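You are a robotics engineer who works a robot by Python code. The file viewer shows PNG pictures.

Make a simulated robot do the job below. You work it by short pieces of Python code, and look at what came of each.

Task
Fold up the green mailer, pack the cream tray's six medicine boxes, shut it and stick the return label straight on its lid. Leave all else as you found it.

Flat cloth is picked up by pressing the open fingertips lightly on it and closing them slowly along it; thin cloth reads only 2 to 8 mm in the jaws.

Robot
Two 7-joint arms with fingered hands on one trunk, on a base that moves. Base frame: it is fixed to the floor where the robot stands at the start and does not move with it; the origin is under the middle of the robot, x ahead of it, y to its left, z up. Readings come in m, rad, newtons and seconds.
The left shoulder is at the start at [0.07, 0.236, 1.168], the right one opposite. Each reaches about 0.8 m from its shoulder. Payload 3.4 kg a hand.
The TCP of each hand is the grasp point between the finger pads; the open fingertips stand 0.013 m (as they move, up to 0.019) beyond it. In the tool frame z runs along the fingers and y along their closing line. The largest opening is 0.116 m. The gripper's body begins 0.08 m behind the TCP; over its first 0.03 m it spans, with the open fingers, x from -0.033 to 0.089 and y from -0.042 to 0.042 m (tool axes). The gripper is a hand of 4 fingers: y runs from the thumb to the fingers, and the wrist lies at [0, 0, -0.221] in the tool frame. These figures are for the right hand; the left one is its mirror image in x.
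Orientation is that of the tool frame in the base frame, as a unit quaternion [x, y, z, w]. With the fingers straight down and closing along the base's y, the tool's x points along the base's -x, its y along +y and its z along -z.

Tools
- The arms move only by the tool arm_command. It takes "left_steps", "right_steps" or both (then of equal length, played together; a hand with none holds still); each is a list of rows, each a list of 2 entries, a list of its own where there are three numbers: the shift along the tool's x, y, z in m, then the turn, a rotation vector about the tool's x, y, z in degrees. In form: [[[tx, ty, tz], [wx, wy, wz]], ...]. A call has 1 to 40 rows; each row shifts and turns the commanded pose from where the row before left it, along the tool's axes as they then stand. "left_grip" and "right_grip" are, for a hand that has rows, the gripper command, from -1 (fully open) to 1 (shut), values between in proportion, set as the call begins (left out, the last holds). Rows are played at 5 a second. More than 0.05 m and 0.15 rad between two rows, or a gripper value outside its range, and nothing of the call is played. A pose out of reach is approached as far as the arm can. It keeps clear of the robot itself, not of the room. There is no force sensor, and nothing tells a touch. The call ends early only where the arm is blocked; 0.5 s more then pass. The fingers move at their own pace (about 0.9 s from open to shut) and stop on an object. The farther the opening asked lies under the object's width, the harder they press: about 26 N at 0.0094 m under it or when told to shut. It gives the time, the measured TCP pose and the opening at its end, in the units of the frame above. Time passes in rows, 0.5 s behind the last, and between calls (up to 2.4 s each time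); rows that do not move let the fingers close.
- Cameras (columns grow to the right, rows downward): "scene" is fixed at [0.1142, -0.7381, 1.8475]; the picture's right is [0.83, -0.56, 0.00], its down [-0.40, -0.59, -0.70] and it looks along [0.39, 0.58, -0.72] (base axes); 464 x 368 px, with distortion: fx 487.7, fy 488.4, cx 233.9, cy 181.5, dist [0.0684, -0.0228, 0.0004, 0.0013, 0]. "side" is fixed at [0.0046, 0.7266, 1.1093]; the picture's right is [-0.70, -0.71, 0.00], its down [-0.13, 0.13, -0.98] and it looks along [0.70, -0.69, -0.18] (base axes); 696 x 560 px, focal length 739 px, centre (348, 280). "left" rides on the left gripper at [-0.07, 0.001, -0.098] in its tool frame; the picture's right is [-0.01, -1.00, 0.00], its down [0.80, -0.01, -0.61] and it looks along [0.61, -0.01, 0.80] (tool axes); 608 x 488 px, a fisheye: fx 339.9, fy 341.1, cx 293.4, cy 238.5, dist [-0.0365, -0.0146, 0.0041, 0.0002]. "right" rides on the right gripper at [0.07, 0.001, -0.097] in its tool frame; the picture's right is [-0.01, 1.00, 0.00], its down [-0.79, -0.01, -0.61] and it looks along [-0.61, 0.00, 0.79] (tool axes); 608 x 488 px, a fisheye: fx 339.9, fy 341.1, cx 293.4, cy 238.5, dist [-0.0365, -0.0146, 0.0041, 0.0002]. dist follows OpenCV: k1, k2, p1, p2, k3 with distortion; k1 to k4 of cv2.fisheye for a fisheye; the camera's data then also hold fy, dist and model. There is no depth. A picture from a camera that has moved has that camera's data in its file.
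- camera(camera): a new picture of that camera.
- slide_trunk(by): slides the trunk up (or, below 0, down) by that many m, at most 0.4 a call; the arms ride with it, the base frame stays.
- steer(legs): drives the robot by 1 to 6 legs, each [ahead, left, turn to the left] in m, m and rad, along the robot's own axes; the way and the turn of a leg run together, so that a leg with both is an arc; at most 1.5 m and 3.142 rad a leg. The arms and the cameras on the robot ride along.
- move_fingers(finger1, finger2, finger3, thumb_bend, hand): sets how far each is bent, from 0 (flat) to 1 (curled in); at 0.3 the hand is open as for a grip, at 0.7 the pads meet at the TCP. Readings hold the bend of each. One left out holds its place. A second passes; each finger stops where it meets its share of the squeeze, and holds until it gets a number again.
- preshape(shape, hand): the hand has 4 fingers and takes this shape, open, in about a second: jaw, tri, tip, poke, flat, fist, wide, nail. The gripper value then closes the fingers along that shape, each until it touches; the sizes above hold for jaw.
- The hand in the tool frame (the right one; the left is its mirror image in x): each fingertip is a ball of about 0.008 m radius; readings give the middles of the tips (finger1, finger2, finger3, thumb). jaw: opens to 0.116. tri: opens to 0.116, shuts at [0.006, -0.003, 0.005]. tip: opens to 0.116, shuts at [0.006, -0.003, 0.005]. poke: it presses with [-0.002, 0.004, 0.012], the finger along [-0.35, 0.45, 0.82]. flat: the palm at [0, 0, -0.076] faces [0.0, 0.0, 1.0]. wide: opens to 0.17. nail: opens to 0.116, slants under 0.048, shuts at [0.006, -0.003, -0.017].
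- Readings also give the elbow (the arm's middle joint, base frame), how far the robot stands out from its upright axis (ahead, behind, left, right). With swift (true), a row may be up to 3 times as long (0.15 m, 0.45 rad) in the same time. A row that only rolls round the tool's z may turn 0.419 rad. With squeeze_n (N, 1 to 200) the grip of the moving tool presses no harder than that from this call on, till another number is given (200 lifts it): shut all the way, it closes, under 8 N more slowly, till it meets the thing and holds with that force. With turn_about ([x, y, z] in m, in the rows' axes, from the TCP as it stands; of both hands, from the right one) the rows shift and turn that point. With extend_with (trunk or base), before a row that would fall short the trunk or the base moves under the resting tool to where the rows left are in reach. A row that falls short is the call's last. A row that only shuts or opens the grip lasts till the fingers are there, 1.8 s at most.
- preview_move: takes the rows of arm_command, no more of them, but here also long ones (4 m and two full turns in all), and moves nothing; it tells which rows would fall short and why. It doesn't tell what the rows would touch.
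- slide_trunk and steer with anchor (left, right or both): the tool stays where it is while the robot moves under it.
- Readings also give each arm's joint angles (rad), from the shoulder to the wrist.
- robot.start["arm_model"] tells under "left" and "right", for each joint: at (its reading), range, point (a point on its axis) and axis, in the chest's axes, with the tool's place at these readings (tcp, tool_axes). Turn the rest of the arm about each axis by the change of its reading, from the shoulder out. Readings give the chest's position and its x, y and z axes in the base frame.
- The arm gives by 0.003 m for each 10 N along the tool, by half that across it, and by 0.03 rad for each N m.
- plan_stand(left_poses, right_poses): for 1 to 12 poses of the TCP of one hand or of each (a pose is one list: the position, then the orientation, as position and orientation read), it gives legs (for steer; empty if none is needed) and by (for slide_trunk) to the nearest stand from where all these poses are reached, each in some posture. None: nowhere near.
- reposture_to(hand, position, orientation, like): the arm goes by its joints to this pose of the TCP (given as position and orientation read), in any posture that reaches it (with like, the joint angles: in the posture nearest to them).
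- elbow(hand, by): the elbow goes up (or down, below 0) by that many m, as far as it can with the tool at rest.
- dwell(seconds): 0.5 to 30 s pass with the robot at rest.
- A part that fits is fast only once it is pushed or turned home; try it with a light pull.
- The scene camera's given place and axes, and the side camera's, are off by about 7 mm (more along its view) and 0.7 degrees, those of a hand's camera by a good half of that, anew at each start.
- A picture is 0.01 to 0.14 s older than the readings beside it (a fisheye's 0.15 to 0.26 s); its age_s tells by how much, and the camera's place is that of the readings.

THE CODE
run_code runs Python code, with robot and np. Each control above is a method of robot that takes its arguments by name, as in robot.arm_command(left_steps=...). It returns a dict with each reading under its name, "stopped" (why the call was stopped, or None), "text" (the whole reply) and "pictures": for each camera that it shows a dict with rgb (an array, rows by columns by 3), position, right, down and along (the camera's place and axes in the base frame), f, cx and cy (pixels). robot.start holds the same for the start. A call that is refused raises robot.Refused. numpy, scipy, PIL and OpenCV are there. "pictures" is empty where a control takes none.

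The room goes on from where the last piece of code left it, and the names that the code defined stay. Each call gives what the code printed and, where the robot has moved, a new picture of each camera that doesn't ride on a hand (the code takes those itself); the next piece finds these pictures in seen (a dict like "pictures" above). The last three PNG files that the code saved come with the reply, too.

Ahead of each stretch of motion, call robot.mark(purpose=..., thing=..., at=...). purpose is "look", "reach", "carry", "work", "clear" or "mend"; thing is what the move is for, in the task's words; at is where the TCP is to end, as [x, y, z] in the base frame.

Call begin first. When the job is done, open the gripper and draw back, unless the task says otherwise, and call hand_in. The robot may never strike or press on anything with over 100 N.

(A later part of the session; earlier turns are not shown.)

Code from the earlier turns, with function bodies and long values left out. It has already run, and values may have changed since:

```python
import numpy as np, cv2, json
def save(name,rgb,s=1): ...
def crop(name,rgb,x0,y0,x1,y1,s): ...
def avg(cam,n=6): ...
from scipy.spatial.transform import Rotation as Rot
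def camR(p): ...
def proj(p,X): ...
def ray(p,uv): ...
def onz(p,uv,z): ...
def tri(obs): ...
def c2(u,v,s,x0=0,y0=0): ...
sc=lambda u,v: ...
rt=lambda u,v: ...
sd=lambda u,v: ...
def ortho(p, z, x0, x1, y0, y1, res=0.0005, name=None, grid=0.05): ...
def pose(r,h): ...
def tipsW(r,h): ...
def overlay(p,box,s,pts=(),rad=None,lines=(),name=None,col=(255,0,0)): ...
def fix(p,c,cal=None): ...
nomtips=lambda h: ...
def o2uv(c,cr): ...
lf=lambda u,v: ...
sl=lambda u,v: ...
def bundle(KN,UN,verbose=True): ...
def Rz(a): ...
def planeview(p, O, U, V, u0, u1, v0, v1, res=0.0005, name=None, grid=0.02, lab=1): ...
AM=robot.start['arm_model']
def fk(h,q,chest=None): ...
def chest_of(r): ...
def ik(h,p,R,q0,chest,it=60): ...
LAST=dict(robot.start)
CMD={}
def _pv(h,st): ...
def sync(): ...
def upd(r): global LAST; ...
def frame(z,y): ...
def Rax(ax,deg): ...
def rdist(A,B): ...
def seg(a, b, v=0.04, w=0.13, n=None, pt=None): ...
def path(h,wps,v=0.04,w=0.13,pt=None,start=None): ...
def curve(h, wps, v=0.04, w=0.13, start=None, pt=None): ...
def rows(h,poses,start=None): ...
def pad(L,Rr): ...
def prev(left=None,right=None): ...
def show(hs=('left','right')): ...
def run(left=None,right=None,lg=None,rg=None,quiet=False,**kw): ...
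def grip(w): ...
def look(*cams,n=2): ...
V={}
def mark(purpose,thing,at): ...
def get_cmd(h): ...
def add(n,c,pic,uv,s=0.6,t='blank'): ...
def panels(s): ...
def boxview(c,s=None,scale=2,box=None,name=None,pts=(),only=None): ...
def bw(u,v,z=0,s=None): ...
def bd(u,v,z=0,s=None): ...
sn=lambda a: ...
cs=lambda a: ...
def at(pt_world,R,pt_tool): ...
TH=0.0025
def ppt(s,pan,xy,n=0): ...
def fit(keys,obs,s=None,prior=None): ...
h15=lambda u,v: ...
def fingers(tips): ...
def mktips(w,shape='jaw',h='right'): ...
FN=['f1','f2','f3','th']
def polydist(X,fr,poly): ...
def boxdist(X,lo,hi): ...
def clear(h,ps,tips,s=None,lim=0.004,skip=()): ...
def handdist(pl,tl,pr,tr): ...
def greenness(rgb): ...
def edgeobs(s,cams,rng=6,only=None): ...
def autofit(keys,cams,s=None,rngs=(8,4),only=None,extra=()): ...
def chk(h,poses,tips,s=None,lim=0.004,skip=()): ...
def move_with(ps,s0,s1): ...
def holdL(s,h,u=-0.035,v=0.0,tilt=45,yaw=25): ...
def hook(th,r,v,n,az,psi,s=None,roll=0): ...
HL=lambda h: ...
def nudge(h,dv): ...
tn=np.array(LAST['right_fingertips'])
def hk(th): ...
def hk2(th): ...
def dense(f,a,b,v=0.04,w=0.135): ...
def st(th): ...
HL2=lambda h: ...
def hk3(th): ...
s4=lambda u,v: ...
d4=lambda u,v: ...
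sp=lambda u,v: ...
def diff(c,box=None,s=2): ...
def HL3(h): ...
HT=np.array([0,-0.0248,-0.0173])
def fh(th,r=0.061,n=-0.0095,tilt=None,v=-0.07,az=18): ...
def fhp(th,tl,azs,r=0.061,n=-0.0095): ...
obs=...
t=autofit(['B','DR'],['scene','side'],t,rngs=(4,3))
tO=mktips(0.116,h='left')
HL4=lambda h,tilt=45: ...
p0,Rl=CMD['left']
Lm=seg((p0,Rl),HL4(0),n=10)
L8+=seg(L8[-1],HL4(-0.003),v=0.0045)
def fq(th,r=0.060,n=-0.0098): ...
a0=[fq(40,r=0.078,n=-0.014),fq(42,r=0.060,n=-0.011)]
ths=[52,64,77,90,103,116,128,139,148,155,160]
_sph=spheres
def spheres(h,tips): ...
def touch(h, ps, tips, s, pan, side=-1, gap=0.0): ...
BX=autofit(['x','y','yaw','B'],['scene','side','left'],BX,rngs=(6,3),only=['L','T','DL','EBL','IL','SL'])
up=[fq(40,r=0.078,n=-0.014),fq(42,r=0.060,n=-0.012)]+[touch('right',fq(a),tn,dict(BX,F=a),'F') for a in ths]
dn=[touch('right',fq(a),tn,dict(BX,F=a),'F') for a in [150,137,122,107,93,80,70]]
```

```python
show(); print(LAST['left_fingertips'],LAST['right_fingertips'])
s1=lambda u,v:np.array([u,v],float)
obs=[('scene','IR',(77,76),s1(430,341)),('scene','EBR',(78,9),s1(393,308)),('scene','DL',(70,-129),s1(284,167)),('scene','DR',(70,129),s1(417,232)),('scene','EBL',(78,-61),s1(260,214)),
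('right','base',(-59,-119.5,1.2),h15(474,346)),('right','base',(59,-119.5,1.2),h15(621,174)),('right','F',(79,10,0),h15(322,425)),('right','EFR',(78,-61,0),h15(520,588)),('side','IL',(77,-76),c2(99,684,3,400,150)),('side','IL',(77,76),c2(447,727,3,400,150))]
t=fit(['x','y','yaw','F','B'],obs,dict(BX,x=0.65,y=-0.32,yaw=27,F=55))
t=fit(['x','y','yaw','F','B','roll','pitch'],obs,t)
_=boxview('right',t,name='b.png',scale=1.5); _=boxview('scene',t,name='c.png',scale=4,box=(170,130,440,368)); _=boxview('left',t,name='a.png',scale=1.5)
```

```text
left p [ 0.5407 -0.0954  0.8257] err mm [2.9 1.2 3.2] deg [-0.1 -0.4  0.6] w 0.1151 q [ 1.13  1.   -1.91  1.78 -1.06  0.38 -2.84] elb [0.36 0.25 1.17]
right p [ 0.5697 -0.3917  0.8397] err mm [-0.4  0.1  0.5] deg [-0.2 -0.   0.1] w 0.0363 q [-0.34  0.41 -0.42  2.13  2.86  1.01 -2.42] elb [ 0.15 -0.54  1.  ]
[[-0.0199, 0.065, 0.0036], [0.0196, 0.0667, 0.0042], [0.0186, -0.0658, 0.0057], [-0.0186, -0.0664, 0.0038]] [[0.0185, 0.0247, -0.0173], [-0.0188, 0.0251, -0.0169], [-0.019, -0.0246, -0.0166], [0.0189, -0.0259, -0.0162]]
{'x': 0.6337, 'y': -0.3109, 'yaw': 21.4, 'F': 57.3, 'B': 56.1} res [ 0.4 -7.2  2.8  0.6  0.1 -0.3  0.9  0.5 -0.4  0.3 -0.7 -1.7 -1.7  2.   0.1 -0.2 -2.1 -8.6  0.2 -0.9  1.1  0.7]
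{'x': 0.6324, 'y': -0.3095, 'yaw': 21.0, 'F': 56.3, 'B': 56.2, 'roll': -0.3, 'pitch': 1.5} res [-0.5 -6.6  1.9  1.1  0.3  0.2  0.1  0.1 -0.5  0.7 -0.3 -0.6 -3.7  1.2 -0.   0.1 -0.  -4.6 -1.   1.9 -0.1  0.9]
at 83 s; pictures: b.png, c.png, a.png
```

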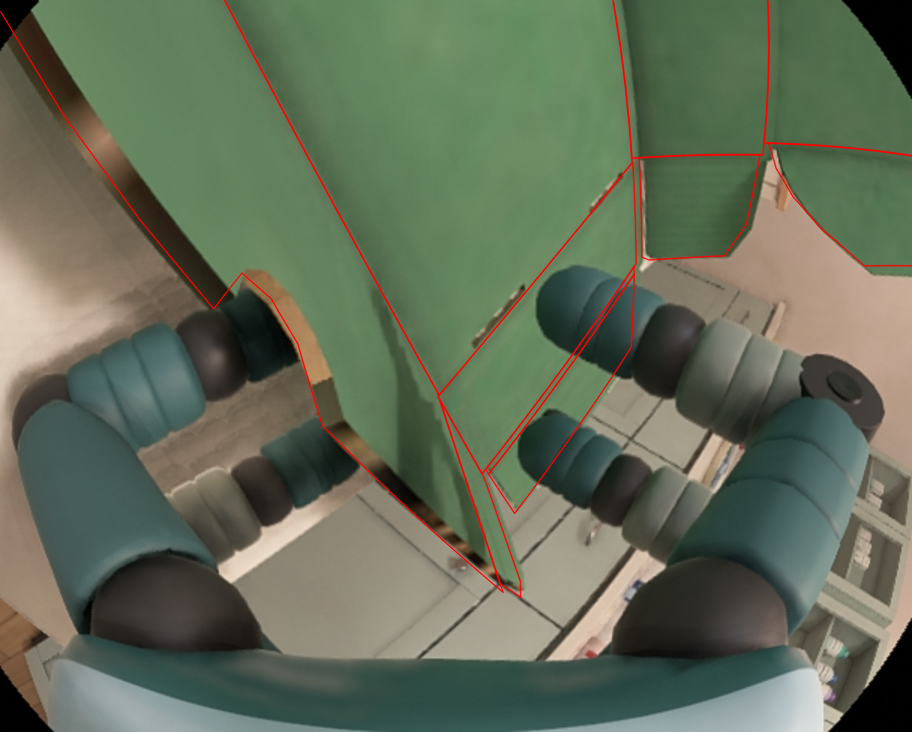

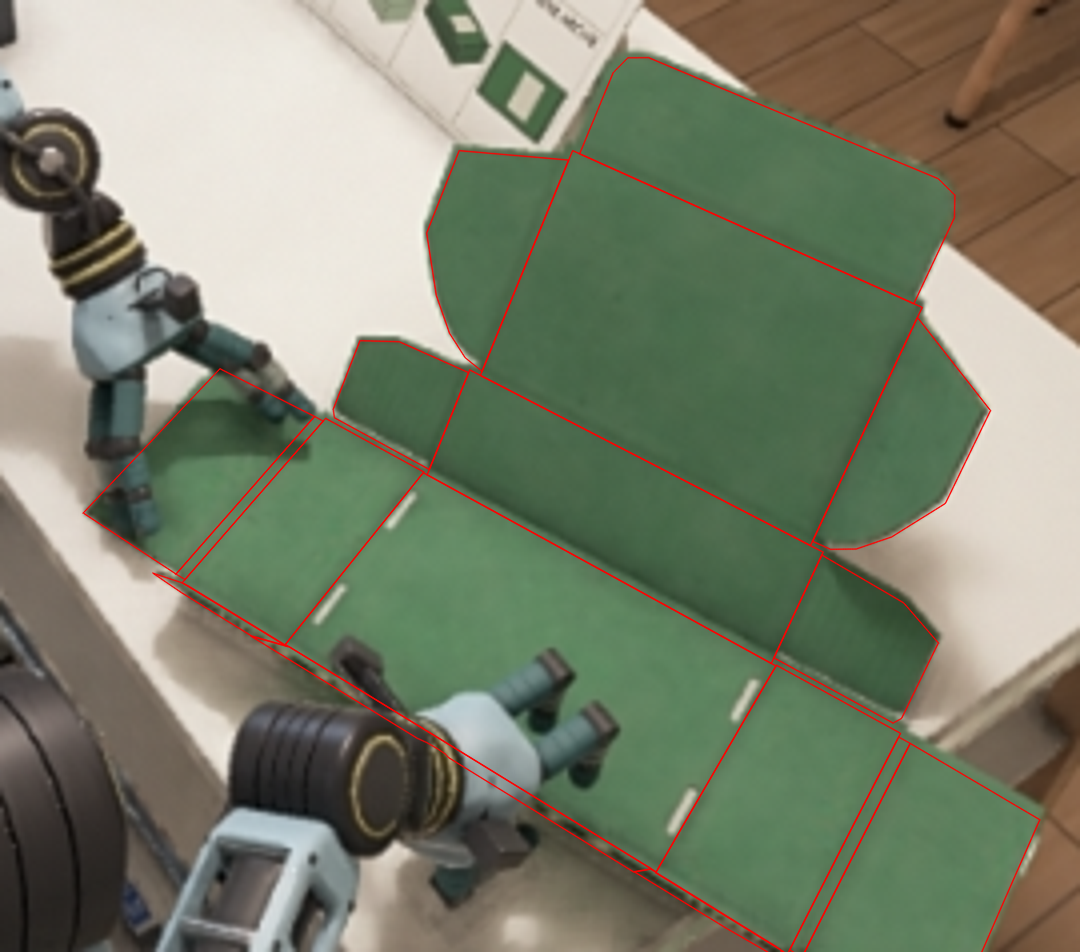

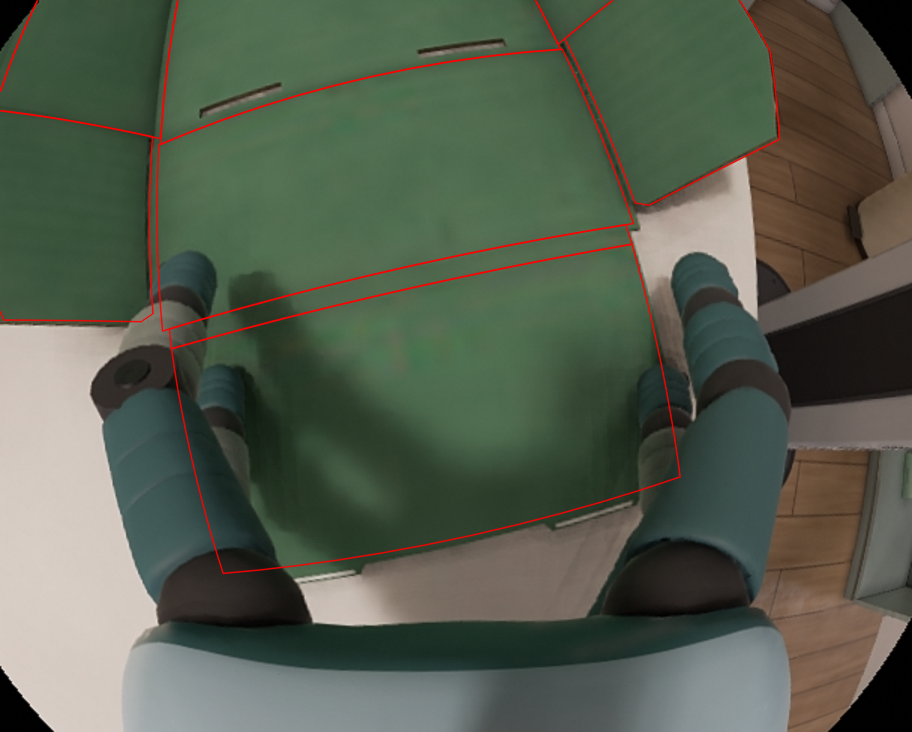

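```python
BX=dict(t); BX.update(x=0.633,y=-0.3102,yaw=21.2,roll=0,pitch=0)
def wallpose(s,th,r,v,tilt,az,pt,n=0.0):
    dd=bd(cs(az),sn(az),0,s); R=frame(dd*sn(tilt)-[0,0,cs(tilt)],dd)
    return at(bw(-0.0813,v,TH/2,s)+r*bd(-cs(th),0,sn(th),s)+n*bd(sn(th),0,cs(th),s),R,pt)
PN=np.array([0,0,-0.018])
g=wallpose(BX,50,0.054,-0.036,52,0,PN)
R7=curve('right',[(CMD['right'][0]+bd(-0.016,-0.012,0.0),seg(CMD['right'],g,n=2)[0][1]),g],v=0.015,w=0.1)
chk('right',R7,tn,dict(BX,F=50),lim=0.002)
B2=dict(BX,x=0.545,y=-0.325,yaw=2)
R8=[move_with(g,BX,{k:BX[k]+(B2[k]-BX[k])*f for k in ('x','y','yaw')}) for f in np.linspace(0,1,9)[1:]]
def fq(th,s,r=0.060): return touch('right',wallpose(s,th,r,-0.036,np.interp(th,[50,90,135,165],[52,52,50,47]),np.interp(th,[50,100],[0,-4]),HT,n=-0.0098),tn,dict(s,F=th),'F')
ths=[55,66,78,90,103,116,128,139,148,155,160]; up=[fq(a,B2) for a in ths]
def HL5(h,s,u=0.042,v=0.036): return at(bw(u,v,TH+0.008+h,s),frame(bd(0,0,-1,s),bd(0,1,0,s)),[0,0,0.005])
print(clear('left',HL5(0,B2),tO,dict(B2,F=160),0.015),[handdist(HL5(0,B2),tO,p,tn) for p in up[-5:]])
prev(None,R7+R8+up)
p0,Rl=CMD['left']; Lm=seg((p0,Rl),HL5(0,B2),n=10)
L9=curve('left',[(p0+[0,0.005,0.035],Rl),(HL5(0,B2)[0]+[-0.045,0.12,0.10],Lm[5][1]),HL5(0.04,B2),HL5(0.005,B2)],v=0.04)
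chk('left',L9,tO,dict(B2,F=50),lim=0.008); prev(L9,None)
```

```text
right 0 {'F': ('th_tip', -1.8)}
right 4 {'table': ('f3_prox', -0.4)}
{'base': ('f1_tip', -0.0), 'B': ('f1_tip', 13.1), 'SL': ('f2_nail', 13.1), 'table': ('f1_tip', 2.5)} [(25, 'palm', 'f1_prox'), (16, 'palm', 'f1_prox'), (9, 'f3_prox', 'f1_nail'), (3, 'f3_prox', 'f1_nail'), (-2, 'f3_prox', 'f1_nail')]
right hand would fall short: row 1, 2 (row 1: joint 5 at its end (1 is at the shoulder); short by 0.012 m and 0.087 rad; another posture of the arm reaches the last pose; with extend_with the robot looks for a place from which the rows are in reach)
left 14 {'base': ('f1_tip', 5.0), 'table': ('f1_tip', 7.5)}
every row is in reach
at 83 s; pictures: scene, side
```

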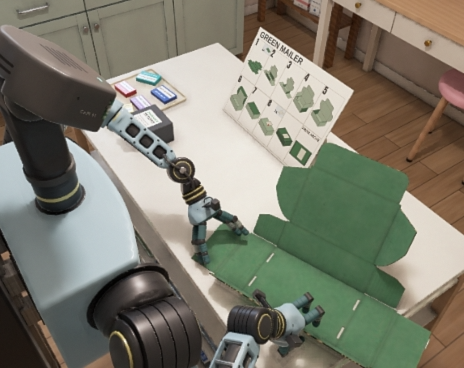

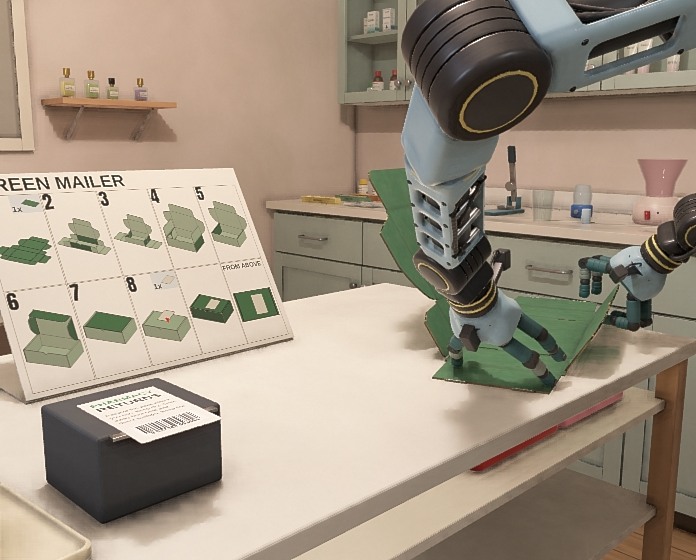

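```python
g=wallpose(BX,50,0.058,-0.04,42,-21,PN)
R7=curve('right',[(CMD['right'][0]+bd(-0.014,-0.014,0.002),seg(CMD['right'],g,n=2)[0][1]),g],v=0.015,w=0.1)
chk('right',R7,tn,dict(BX,F=50),lim=0.003); chk('right',R7[-1:],mktips(0.003,'nail'),dict(BX,F=50),lim=0.006)
B2=dict(BX,x=0.545,y=-0.325,yaw=3)
R8=[move_with(g,BX,{k:BX[k]+(B2[k]-BX[k])*f for k in ('x','y','yaw')}) for f in np.linspace(0,1,9)[1:]]
if prev(None,R7+R8):
    mark('mend','green mailer',g[0]); run([CMD['left']]*2+[(CMD['left'][0]+[0,0.002,0.012],CMD['left'][1]),(CMD['left'][0]+[-0.003,0.006,0.04],CMD['left'][1])],R7)
    run(None,[CMD['right']],rg=1,squeeze_n=12); print(LAST['right_fingertips']); look()
    _=boxview('right',dict(BX,F=50),name='b.png',scale=1.5); _=boxview('scene',dict(BX,F=50),name='c.png',scale=3,box=(170,130,440,368))
```

```text
right 0 {'F': ('th_tip', -6.1)}
right 1 {'F': ('th_tip', 1.3)}
right 0 {'F': ('th_tip', -7.6)}
right hand would fall short: row 1, 2 (row 1: joint 5 at its end (1 is at the shoulder); short by 0.01 m and 0.017 rad; another posture of the arm reaches the last pose; with extend_with the robot looks for a place from which the rows are in reach)
at 83 s; pictures: scene, side
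```

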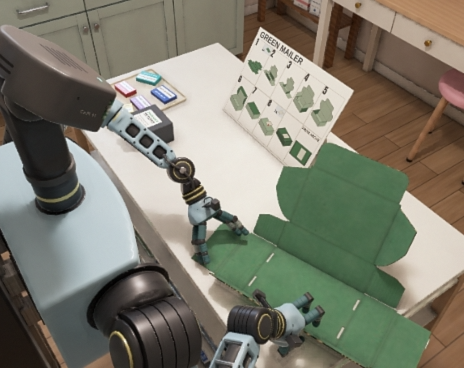

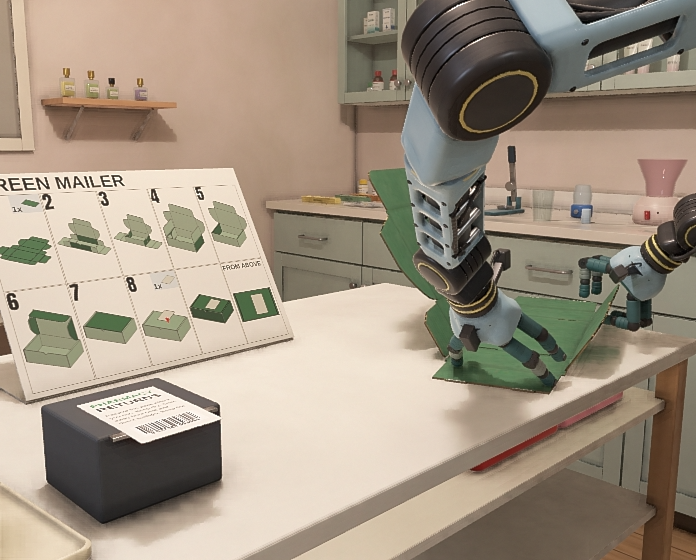

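```python
def selfmotion(h,ps,q0,n=60):
    ch=chest_of(LAST); out=[]; rg=np.array(AM[h]['range']); keep=AM[h]['range']
    AM[h]['range']=[[a-9,b+9] for a,b in keep]
    try:
        q,e=ik(h,ps[0],ps[1],q0,ch)
        for sg in (1,-1):
            qq=q.copy(); pn=None; L=[]
            for i in range(n):
                pp,RR,J=fk(h,qq,ch); Jm=np.array([np.r_[np.cross(a,pp-o),0.3*a] for o,a in J]).T; nv=np.linalg.svd(Jm)[2][-1]
                nv=nv*(sg*np.sign(nv[2]) if pn is None else np.sign(nv@pn)); pn=nv
                qq,e=ik(h,ps[0],ps[1],qq+0.1*nv,ch); L.append((qq.copy(),fk(h,qq,ch)[2][3][0],bool(np.all((qq>=rg[:,0])&(qq<=rg[:,1])))))
            out=out+L if sg==1 else L[::-1]+out
    finally: AM[h]['range']=keep
    return out
for q,e,ok in selfmotion('right',g,LAST['right_joint angles'],30)[::4]: print(np.round(q,2),np.round(e,2),ok)
```

```text
[ 1.3   0.85 -2.28  2.16  3.14  1.18 -1.13] [ 0.39 -0.63  1.18] False
[ 1.06  0.95 -2.02  2.16  3.1   1.17 -1.3 ] [ 0.36 -0.65  1.15] False
[ 0.82  0.99 -1.75  2.16  3.07  1.17 -1.45] [ 0.33 -0.66  1.13] False
[ 0.56  1.   -1.47  2.16  3.04  1.16 -1.59] [ 0.3  -0.66  1.1 ] False
[ 0.31  0.96 -1.2   2.16  3.02  1.14 -1.73] [ 0.27 -0.65  1.08] False
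[ 0.07  0.89 -0.94  2.16  2.99  1.12 -1.89] [ 0.24 -0.64  1.06] False
[-0.14  0.75 -0.7   2.16  2.96  1.09 -2.09] [ 0.2  -0.62  1.04] False
[-0.3   0.56 -0.5   2.16  2.94  1.05 -2.33] [ 0.16 -0.58  1.01] False
[-0.44  0.28 -0.31  2.16  2.93  0.99 -2.65] [ 0.12 -0.51  1.  ] False
[-0.5   0.03 -0.19  2.16  2.93  0.94 -2.93] [ 0.1  -0.45  0.99] False
[-0.54 -0.22 -0.08  2.16  2.96  0.9  -3.22] [ 0.1  -0.38  1.  ] False
[-0.54 -0.47  0.02  2.16  3.    0.86 -3.51] [ 0.11 -0.32  1.02] False
[-0.52 -0.71  0.14  2.16  3.05  0.83 -3.8 ] [ 0.13 -0.27  1.05] False
[-0.45 -0.93  0.29  2.16  3.1   0.82 -4.08] [ 0.16 -0.23  1.08] False
[-0.31 -1.11  0.5   2.16  3.16  0.82 -4.32] [ 0.19 -0.2   1.11] False
at 83 s; pictures: none, as the robot has not moved
```

```python
p0,Rr=CMD['right']
R9=path('right',[(p0+[-0.022,0.004,0.006],Rr),(p0+[-0.06,0.012,0.05],Rr@Rax([1,0,0],-8))],v=0.025)
print(R9[-1][1][:,2]); chk('right',R9,tn,dict(BX,F=45),lim=0.003); ok=prev(None,R9)
g=wallpose(BX,42,0.057,-0.036,42,0,PN); preg=(g[0]-0.03*g[1][:,2]+bd(-0.035,0,0.055),g[1])
ch=chest_of(LAST); q0,_=ik('right',*R9[-1],LAST['right_joint angles'],ch)
qa=np.array([0.3,0.96,-1.2,2.16,-0.1,-1.15,1.4]); q1,e=ik('right',*preg,qa,ch); print(q0,q1,e)
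sw=[fk('right',q0+(q1-q0)*f,ch)[:2] for f in np.linspace(0,1,9)]
for s_ in sw: print(np.round(s_[0],3),clear('right',s_,tn,dict(BX,F=45),0.03),handdist(CMD['left'],tO,s_,tn)[0])
```

```text
[ 0.8015 -0.0324 -0.5972]
right 0 {'F': ('th_tip', -4.9)}
right 1 {'F': ('th_tip', -6.3)}
every row is in reach
[-0.6162  0.432  -0.4452  2.3805  2.5553  0.9411 -2.2953] [ 0.3083  1.4315 -1.2025  2.5133 -0.0131 -0.8276  1.2444] 0.0007576845997864708
[ 0.51  -0.38   0.889] {'F': ('th_nail', 18.9)} 193
[ 0.551 -0.342  0.978] {} 195
[ 0.545 -0.283  1.049] {} 170
[ 0.503 -0.225  1.078] {} 152
[ 0.45  -0.189  1.058] {} 145
[ 0.415 -0.191  1.002] {} 154
[ 0.411 -0.235  0.939] {} 162
[ 0.442 -0.312  0.898] {} 186
[ 0.491 -0.404  0.901] {} 261
at 83 s; pictures: scene, side
```

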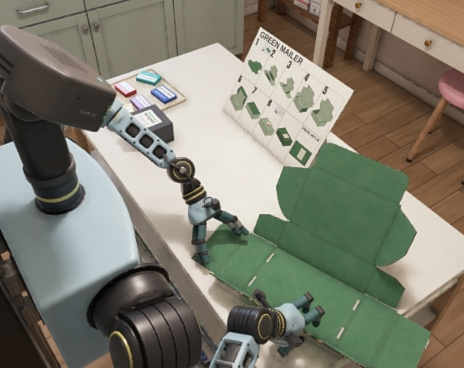

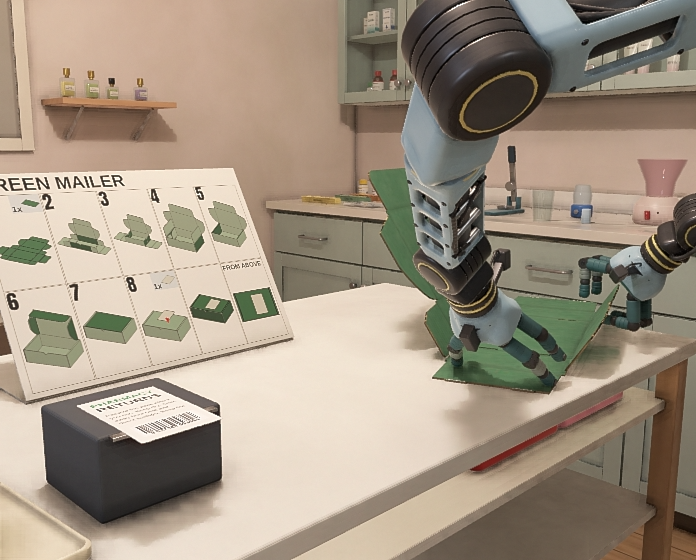

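```python
R9=curve('right',[(p0+[-0.03,0.004,0.002],Rr),(p0+[-0.052,0.008,0.025],Rr@Rax([1,0,0],-4)),(p0+[-0.04,0.012,0.085],Rr@Rax([1,0,0],-10))],v=0.028)
chk('right',R9,tn,dict(BX,F=42),lim=0.003)
preg=(g[0]+bd(-0.005,0,0.09),g[1])
q0,_=ik('right',*R9[-1],LAST['right_joint angles'],ch)
qa=np.array([0.0,0.9,-0.7,2.16,-0.1,-1.0,0.9]); q1,e=ik('right',*preg,qa,ch); print(q0,q1,e)
sw=[fk('right',q0+(q1-q0)*f,ch)[:2] for f in np.linspace(0,1,9)]
for s_ in sw: print(np.round(s_[0],3),clear('right',s_,tn,dict(BX,F=45),0.03),handdist(CMD['left'],tO,s_,tn)[0])
def repost(h,ps,like):
    r=upd(robot.reposture_to(hand=h,position=[float(x) for x in ps[0]],orientation=Rot.from_matrix(ps[1]).as_quat().tolist(),like=[float(x) for x in like])); print(r['stopped'],r['t']); sync(); show()
if prev(None,R9) and e<5e-4:
    mark('mend','green mailer',preg[0]); run(None,R9); repost('right',preg,q1); look()
    _=boxview('right',dict(BX,F=42),name='b.png',scale=1.5); _=boxview('left',dict(BX,F=42),name='a.png',scale=1.5)
```

```text
right 0 {'F': ('th_tip', -2.5)}
[-0.5365  0.4348 -0.4438  2.4404  2.6159  1.0235 -2.3553] [-0.0461  1.1499 -0.641   2.4294  0.2617 -0.949   0.8387] 1.894234546122599e-06
[ 0.53  -0.38   0.924] {} 206
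[ 0.569 -0.367  1.003] {} 211
[ 0.573 -0.327  1.07 ] {} 208
[ 0.549 -0.274  1.103] {} 181
[ 0.514 -0.23   1.092] {} 163
[ 0.486 -0.213  1.044] {} 149
[ 0.479 -0.236  0.98 ] {} 154
[ 0.499 -0.297  0.928] {} 182
[ 0.537 -0.386  0.914] {} 245
every row is in reach
t 84.4
right p [ 0.5303 -0.3792  0.9247] err mm [0.2 0.6 0.5] deg [-0.2  0.1 -0.1] w 0.0353 q [-0.56  0.42 -0.44  2.45  2.61  1.01 -2.38] elb [ 0.1  -0.54  1.02]
None 87.6
left p [ 0.5407 -0.0955  0.8256] err mm [2.8 0.6 3.5] deg [-0.  -0.5  0.5] w 0.1153 q [ 1.13  1.   -1.91  1.79 -1.06  0.38 -2.84] elb [0.36 0.25 1.17]
right p [ 0.5372 -0.3855  0.914 ] err mm [-0.1  0.5 -0.1] deg [-0.  -0.2 -0.2] w 0.0353 q [-0.09  1.14 -0.6   2.44  0.25 -0.95  0.83] elb [ 0.22 -0.68  1.12]
at 88 s; pictures: scene, side, b.png, a.png
```

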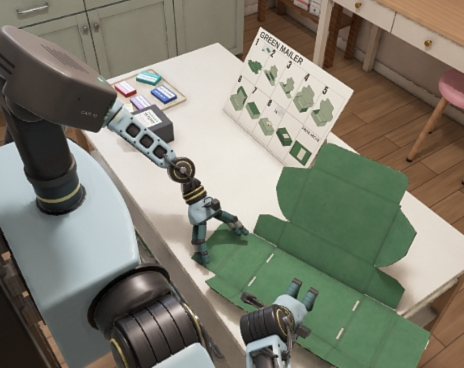

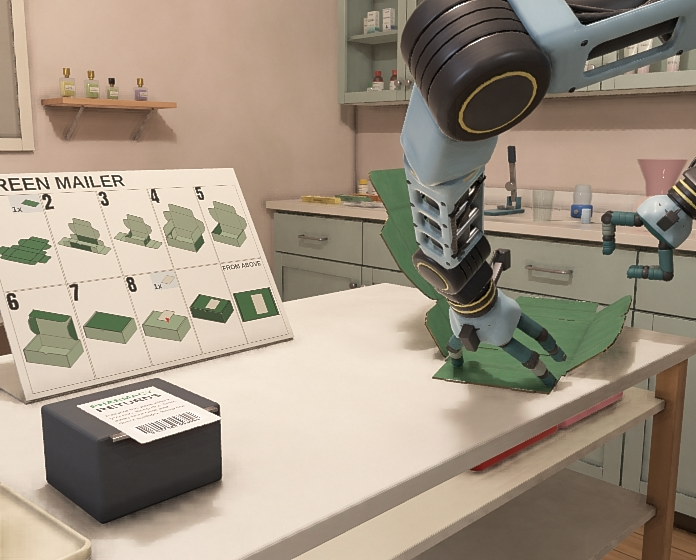

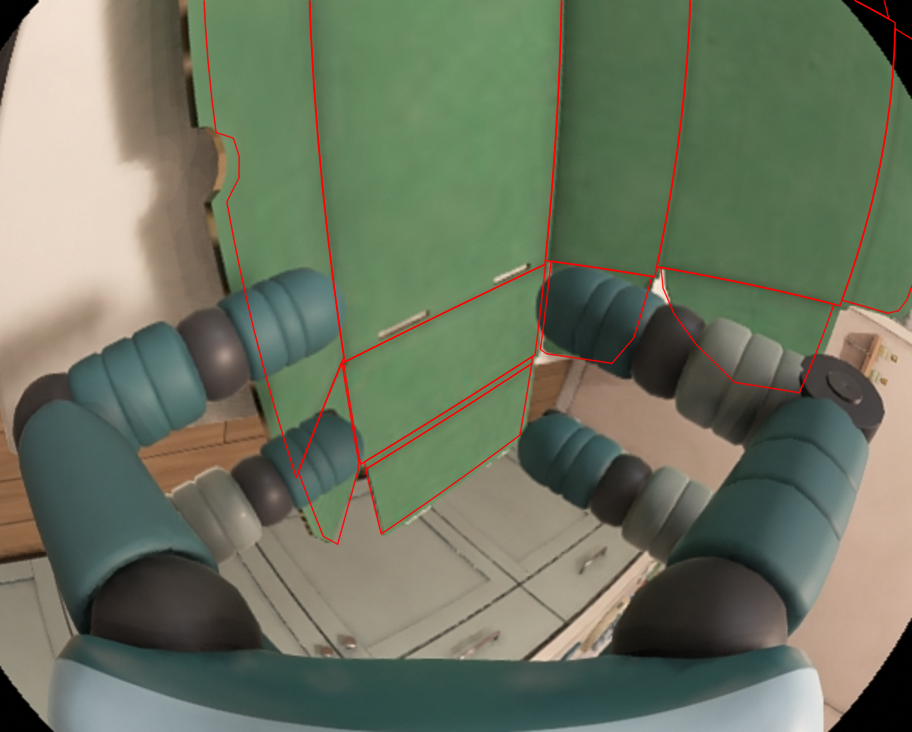

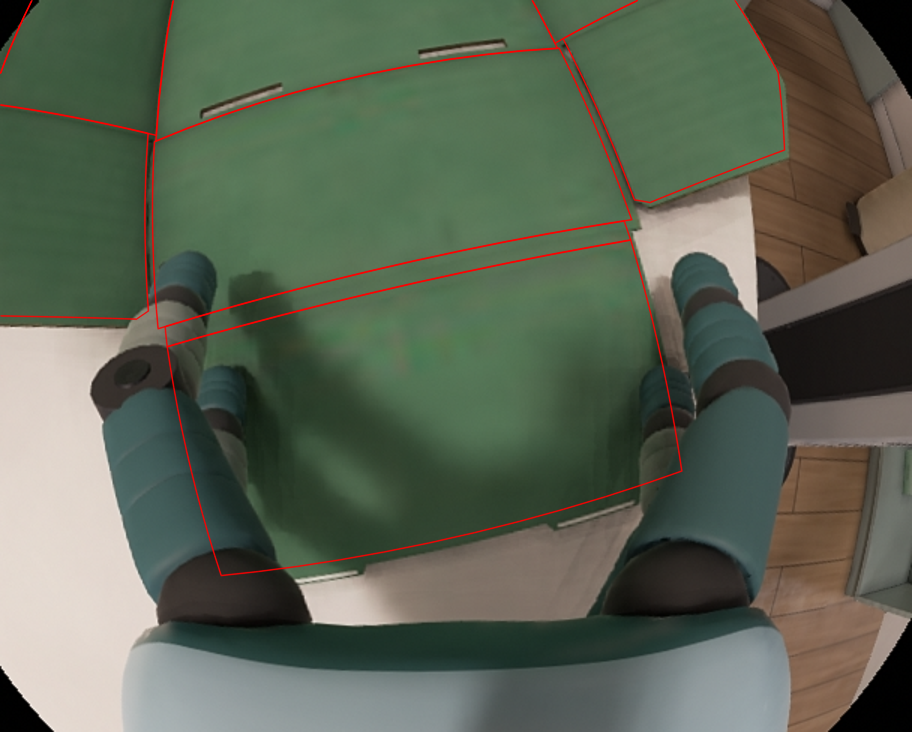

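```python
obs=[('right','F',(79,10,0),h15(209,207)),('right','F',(79,-10,0),h15(194,127)),('right','base',(-59,-119.5,1.2),h15(379,336)),('right','base',(59,-119.5,1.2),h15(528,267)),('right','IR',(77,-76),h15(380,534)),('left','EFL',(78,61),h15(789,157)),('left','base',(59,119.5,1.2),h15(201,114)),('left','base',(-59,119.5,1.2),h15(505,43))]
BX=fit(['x','y','yaw','F'],obs,dict(BX,F=35))
F0=BX['F']
g=wallpose(BX,F0+2,0.060,-0.036,39,0,PN)
R7=curve('right',[wallpose(BX,F0+2,0.108,-0.036,39,0,PN,n=0.03),wallpose(BX,F0+2,0.09,-0.036,39,0,PN,n=0.004),g],v=0.025)
chk('right',R7,tn,BX,lim=0.004)
B2=dict(BX,x=0.548,y=-0.325,yaw=3)
R8=[move_with(g,BX,{k:BX[k]+(B2[k]-BX[k])*f for k in ('x','y','yaw')}) for f in np.linspace(0,1,9)[1:]]
p0,Rl=CMD['left']; Lm=seg((p0,Rl),HL5(0,B2),n=10)
L9a=[(p0+[0.001,0.002,0.012],Rl),(p0+[-0.003,0.006,0.04],Rl)]
if prev(L9a,R7+R8):
    mark('mend','green mailer',g[0]); run(None,R7)
    run(L9a,[CMD['right']],rg=1,squeeze_n=12); run(None,[CMD['right']],rg=1); print(LAST['right_fingertips']); look()
    _=boxview('right',BX,name='b.png',scale=1.5)
```

```text
{'x': 0.6316, 'y': -0.3091, 'yaw': 21.3, 'F': 38.3} res [-1.  -5.2  1.4  2.5 -0.5 -0.9 -1.6 -1.4  0.1 -0.8 -0.4  0.1  2.9 -1.6 -0.9 -0.1]
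every row is in reach
t 90.0
right p [ 0.5363 -0.3844  0.8244] err mm [-0.5  0.3  0.4] deg [ 0.1 -0.2 -0.2] w 0.0353 q [-0.09  0.98 -0.74  2.17  0.12 -0.82  0.78] elb [ 0.22 -0.66  1.08]
t 91.0
left p [ 0.5365 -0.089   0.8617] err mm [ 1.6  1.1 -0.4] deg [ 0.2 -0.   0. ] w 0.115 q [ 1.23  1.08 -1.93  1.9  -1.12  0.43 -2.74] elb [0.35 0.26 1.19]
right p [ 0.5368 -0.3845  0.8241] err mm [-0.   0.2  0.1] deg [-0.  -0.2 -0.2] w 0.0103 q [-0.09  0.98 -0.74  2.18  0.13 -0.82  0.78] elb [ 0.22 -0.66  1.08]
t 91.9
right p [ 0.5381 -0.3847  0.8249] err mm [ 1.3 -0.   0.9] deg [ 0.1 -0.2 -0.4] w 0.0 q [-0.09  0.98 -0.74  2.17  0.12 -0.82  0.78] elb [ 0.22 -0.66  1.08]
[[0.0186, 0.0068, -0.018], [-0.0186, 0.0066, -0.0191], [-0.0188, -0.0078, -0.0178], [0.0189, -0.0064, -0.0181]]
at 92 s; pictures: scene, side, b.png
```

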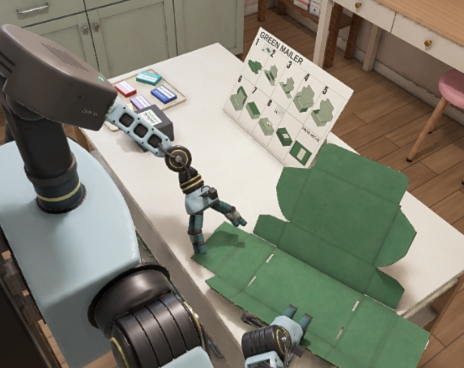

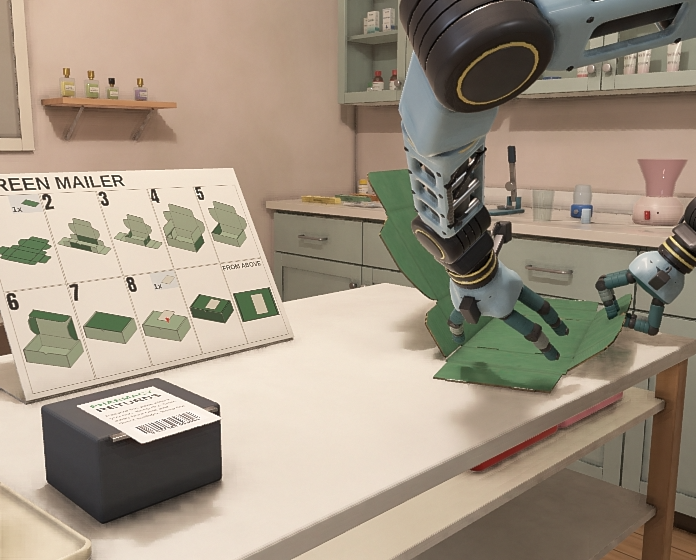

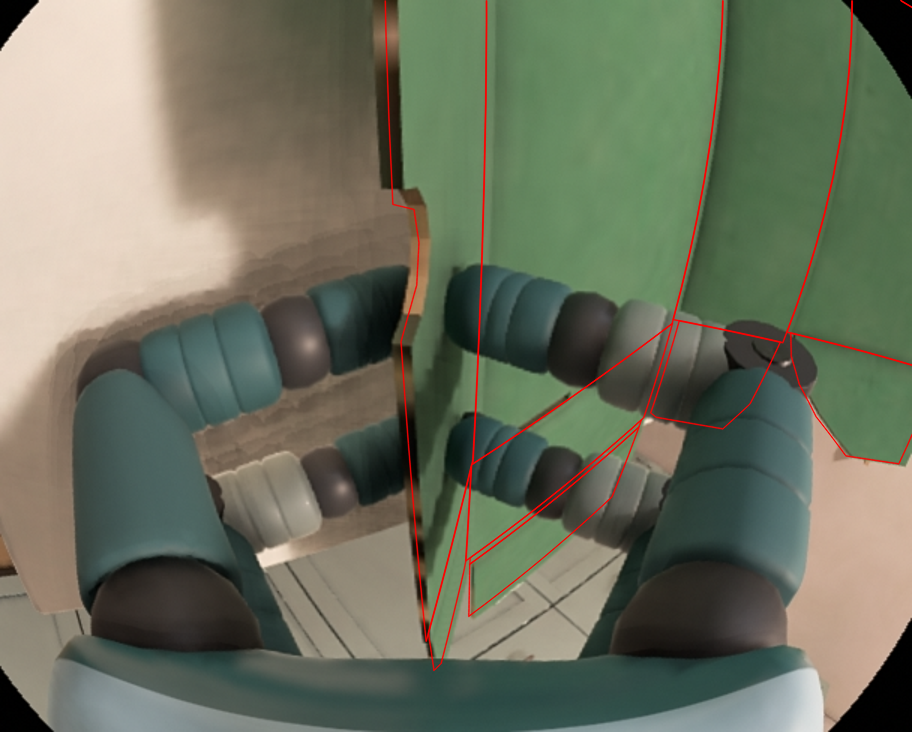

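```python
def HL5(h,s,u=0.045,v=0.044): return at(bw(u,v,TH+0.008+h,s),frame(bd(0,0,-1,s),bd(0,1,0,s)),[0,0,0.005])
p0,Rl=CMD['left']; Lm=seg((p0,Rl),HL5(0,B2),n=10)
L9=curve('left',[(p0+[-0.015,-0.01,0.04],Lm[1][1]),(HL5(0,B2)[0]+[-0.04,0.09,0.10],Lm[6][1]),HL5(0.05,B2),HL5(0.02,B2)],v=0.04)
ss=[dict(BX,**{k:BX[k]+(B2[k]-BX[k])*min(1,(i+1)/8) for k in ('x','y','yaw')}) for i in range(len(L9))]
chk('left',L9,tO,ss,lim=0.012); print(len(L9),min(handdist(a,tO,b,tn)[0] for a,b in zip(*pad(L9,R8))))
if prev(L9,R8):
    mark('mend','green mailer',R8[-1][0]); run(L9,R8); look()
    BX=autofit(['x','y','yaw','B','F'],['scene','side','right'],B2,rngs=(8,4))
    _=boxview('right',BX,name='b.png',scale=1.5); _=boxview('left',BX,name='a.png',scale=1.5)
```

```text
14 81
every row is in reach
t 96.1
left p [ 0.5909 -0.28    0.8335] err mm [ 0.3 -1.3  0. ] deg [ 0.1  0.1 -0. ] w 0.1151 q [ 1.26 -0.08 -1.81  1.07 -1.75  1.24 -0.3 ] elb [ 0.47 -0.02  1.16]
right p [ 0.4346 -0.367   0.8236] err mm [ 0.3  0.  -0.4] deg [ 0.2 -0.2 -0. ] w 0.0 q [-0.48  0.81 -0.76  2.36 -0.47 -1.11  1.15] elb [ 0.13 -0.63  1.06]
['scene', 'side', 'right'] 213 {'x': 0.5489, 'y': -0.3222, 'yaw': 3.9, 'B': 56.3, 'F': 37.8}
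at 96 s; pictures: scene, side, b.png, a.png
```

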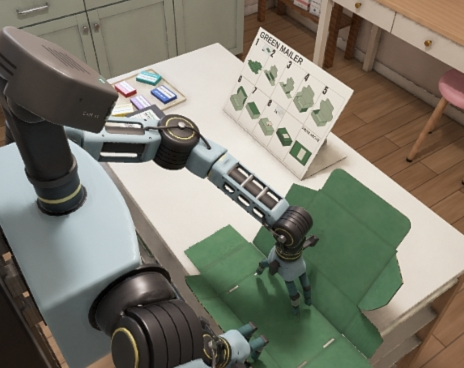

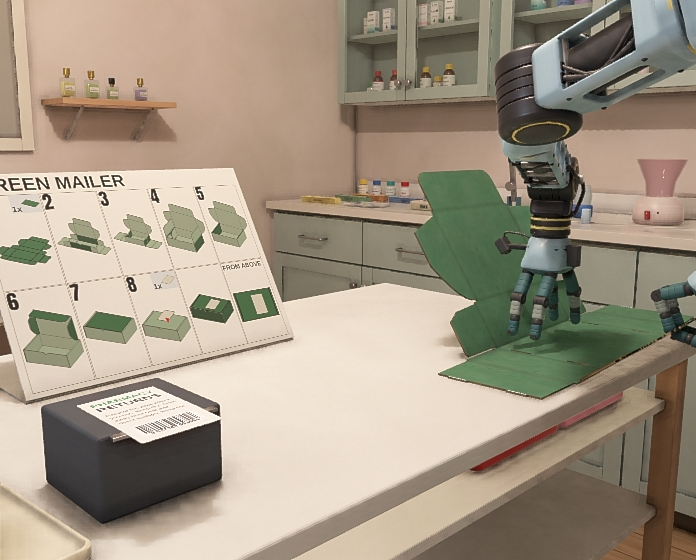

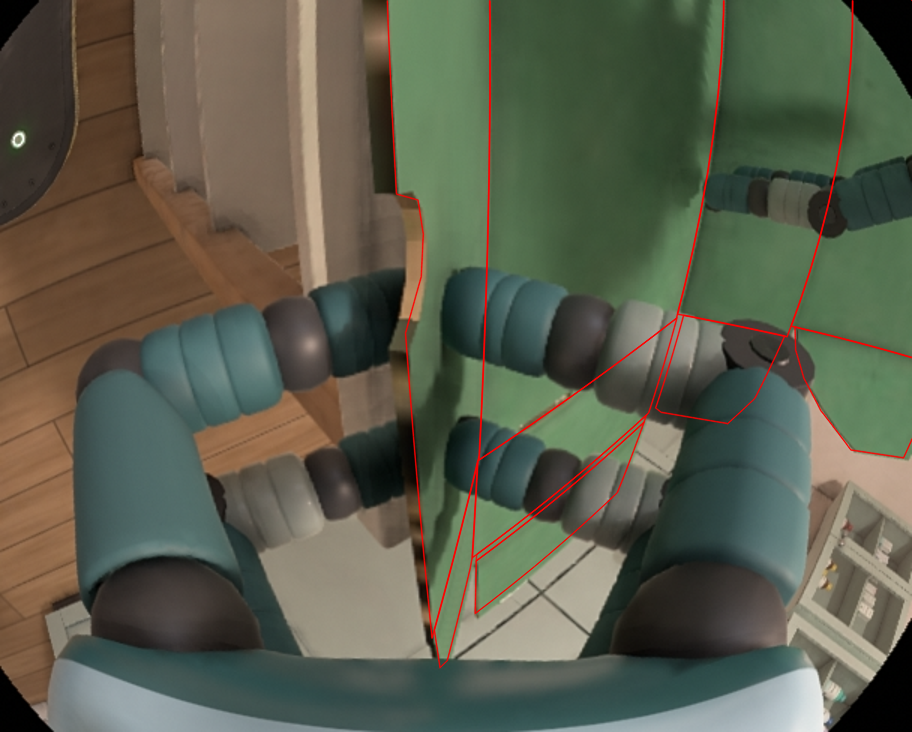

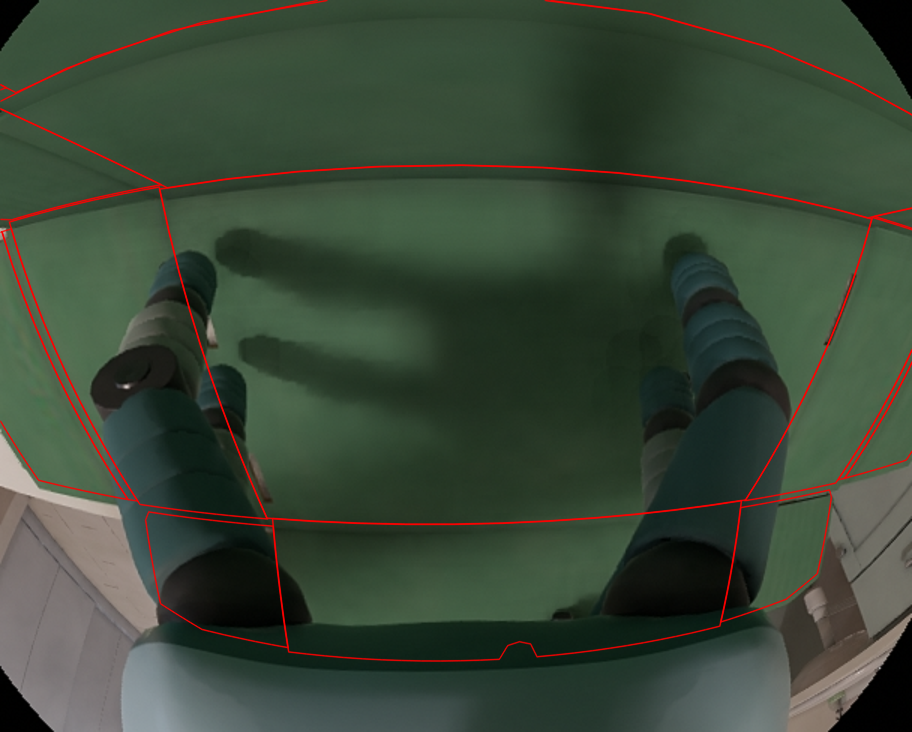

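```python
BX.update(x=0.548,y=-0.3225,yaw=3.7)
L10=seg(CMD['left'],HL5(0.002,BX),v=0.009)+seg(HL5(0.002,BX),HL5(-0.007,BX),v=0.003)
tn=np.array([[.019,.0215,-.0175],[-.019,.0215,-.0175],[-.019,-.0215,-.0175],[.019,-.0215,-.0175]]); HT=np.array([0,-0.0215,-0.0175])
def fq(th,s,r=0.060): return touch('right',wallpose(s,th,r,np.interp(th,[40,70],[-0.036,-0.042]),np.interp(th,[40,90,135,165],[40,42,48,47]),0,HT,n=-0.0098),tn,dict(s,F=th),'F')
ths=[42,54,66,78,90,100,108]; up=[fq(a,BX) for a in ths]
ths2=[118,128,137,145,151,156,160]; up2=[fq(a,BX) for a in ths2]
print([handdist(L10[-1],tO,p,tn) for p in up2[-4:]])
chk('right',up+up2,tn,[dict(BX,F=a) for a in ths+ths2],lim=0.004,skip=('F',))
if prev(L10,[CMD['right']]*len(L10)+up+up2):
    mark('work','green mailer',up[-1][0]); run(L10,[CMD['right']],rg=grip(0.03),squeeze_n=200); print(LAST['left_fingertips'],LAST['right_fingertips'])
    run(None,up); show(['left']); look()
    _=boxview('right',dict(BX,F=108),name='b.png',scale=1.5); _=boxview('left',dict(BX,F=108),name='a.png',scale=1.5)
```

```text
[(22, 'f3_prox', 'f1_nail'), (16, 'f3_prox', 'f1_nail'), (13, 'f3_prox', 'f1_nail'), (9, 'f3_prox', 'f1_nail')]
every row is in reach
t 98.6
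left p [ 0.5904 -0.2765  0.813 ] err mm [ 0.3 -0.8  6.5] deg [ 0.  -0.1 -0.1] w 0.1158 q [ 1.22 -0.1  -1.83  1.01 -1.77  1.21 -0.32] elb [ 0.46 -0.02  1.15]
right p [ 0.4346 -0.367   0.8232] err mm [ 0.3  0.  -0.8] deg [ 0.2 -0.2 -0. ] w 0.031 q [-0.48  0.8  -0.75  2.36 -0.46 -1.11  1.15] elb [ 0.14 -0.62  1.06]
[[-0.0189, 0.0672, 0.0046], [0.0191, 0.0669, 0.0043], [0.0187, -0.0657, 0.005], [-0.0182, -0.0661, 0.0049]] [[0.0191, 0.0235, -0.0177], [-0.0197, 0.0237, -0.0179], [-0.0193, -0.0236, -0.0185], [0.0197, -0.0234, -0.0182]]
t 100.6
right p [ 0.5043 -0.3679  0.862 ] err mm [-1.  -0.6 -0.2] deg [-0.3  0.1 -0.2] w 0.0279 q [-0.3   0.77 -0.7   2.35 -0.32 -1.14  1.04] elb [ 0.17 -0.62  1.04]
left p [ 0.5904 -0.277   0.8131] err mm [ 0.3 -1.3  6.6] deg [ 0.  -0.1  0.2] w 0.1155 q [ 1.22 -0.1  -1.83  1.   -1.77  1.2  -0.32] elb [ 0.46 -0.03  1.15]
at 101 s; pictures: scene, side, b.png, a.png
```

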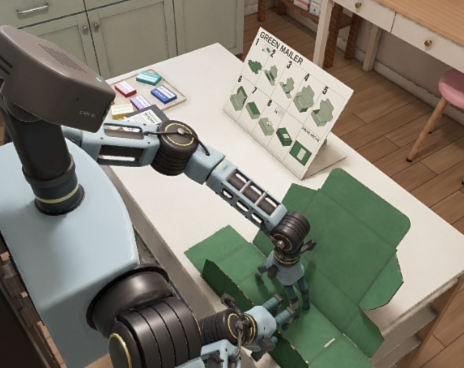

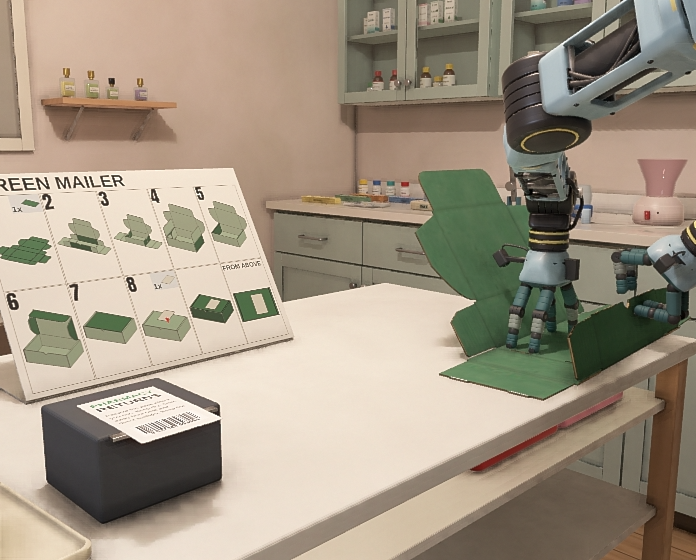

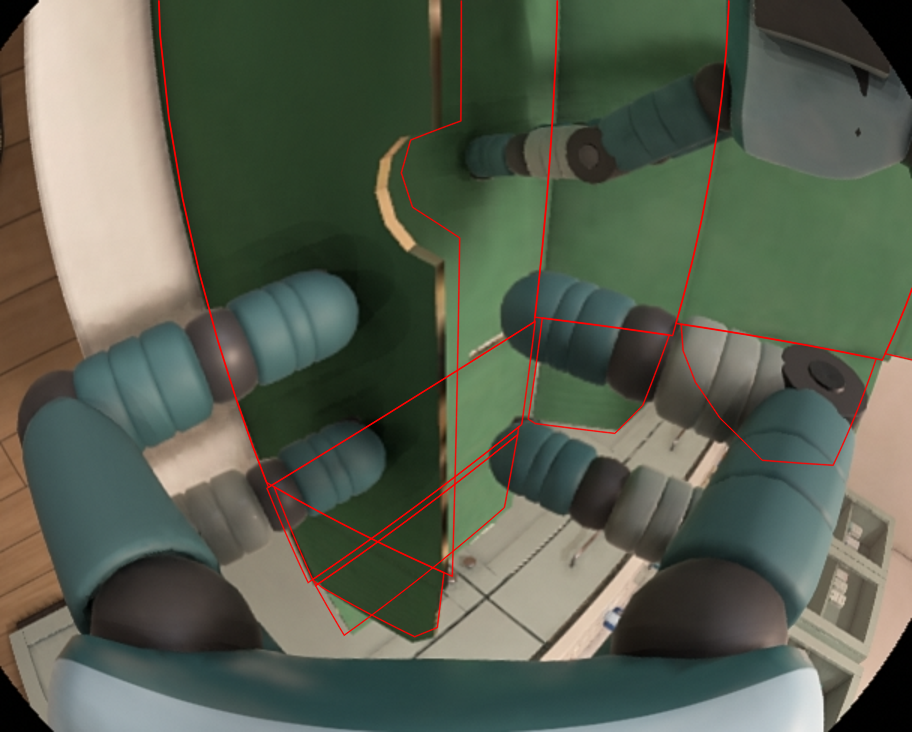

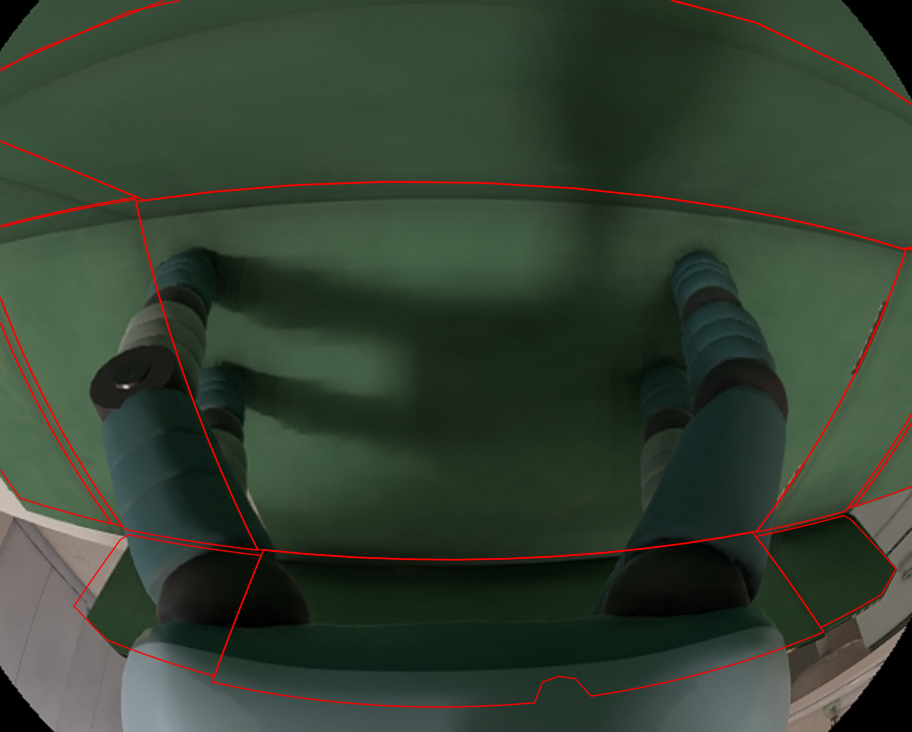

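```python
mark('work','green mailer',up2[-1][0])
for part,a in ((up2[:3],137),(up2[3:5],151),(up2[5:],160)):
    run(None,part); e=(pose(LAST,'right')[0]-CMD['right'][0]); print(a,LAST['right_fingertips'])
    look('right','side','left'); Pa=dict(V)
    _=boxview('right',dict(BX,F=a),name='a%d.png'%a,scale=1.5); Fa=a
    if np.linalg.norm(e)>0.0035: break
```

```text
t 101.9
right p [ 0.5321 -0.3652  0.8552] err mm [-0.7  0.4  2.3] deg [-0.   0.1  0.2] w 0.0295 q [-0.26  0.73 -0.7   2.26 -0.36 -1.05  1.05] elb [ 0.18 -0.61  1.04]
137 [[0.019, 0.0235, -0.0168], [-0.0189, 0.0234, -0.0172], [-0.0197, -0.0232, -0.0171], [0.0183, -0.0233, -0.0167]]
t 102.9
right p [ 0.537  -0.3653  0.8465] err mm [-6.9 -0.4  4.4] deg [0.3 0.2 0.3] w 0.0303 q [-0.23  0.71 -0.7   2.22 -0.33 -1.03  1.03] elb [ 0.18 -0.61  1.03]
151 [[0.019, 0.0235, -0.0168], [-0.0189, 0.0234, -0.0172], [-0.0193, -0.0223, -0.0196], [0.0185, -0.0219, -0.0196]]
at 103 s; pictures: scene, side, a137.png, a151.png
```

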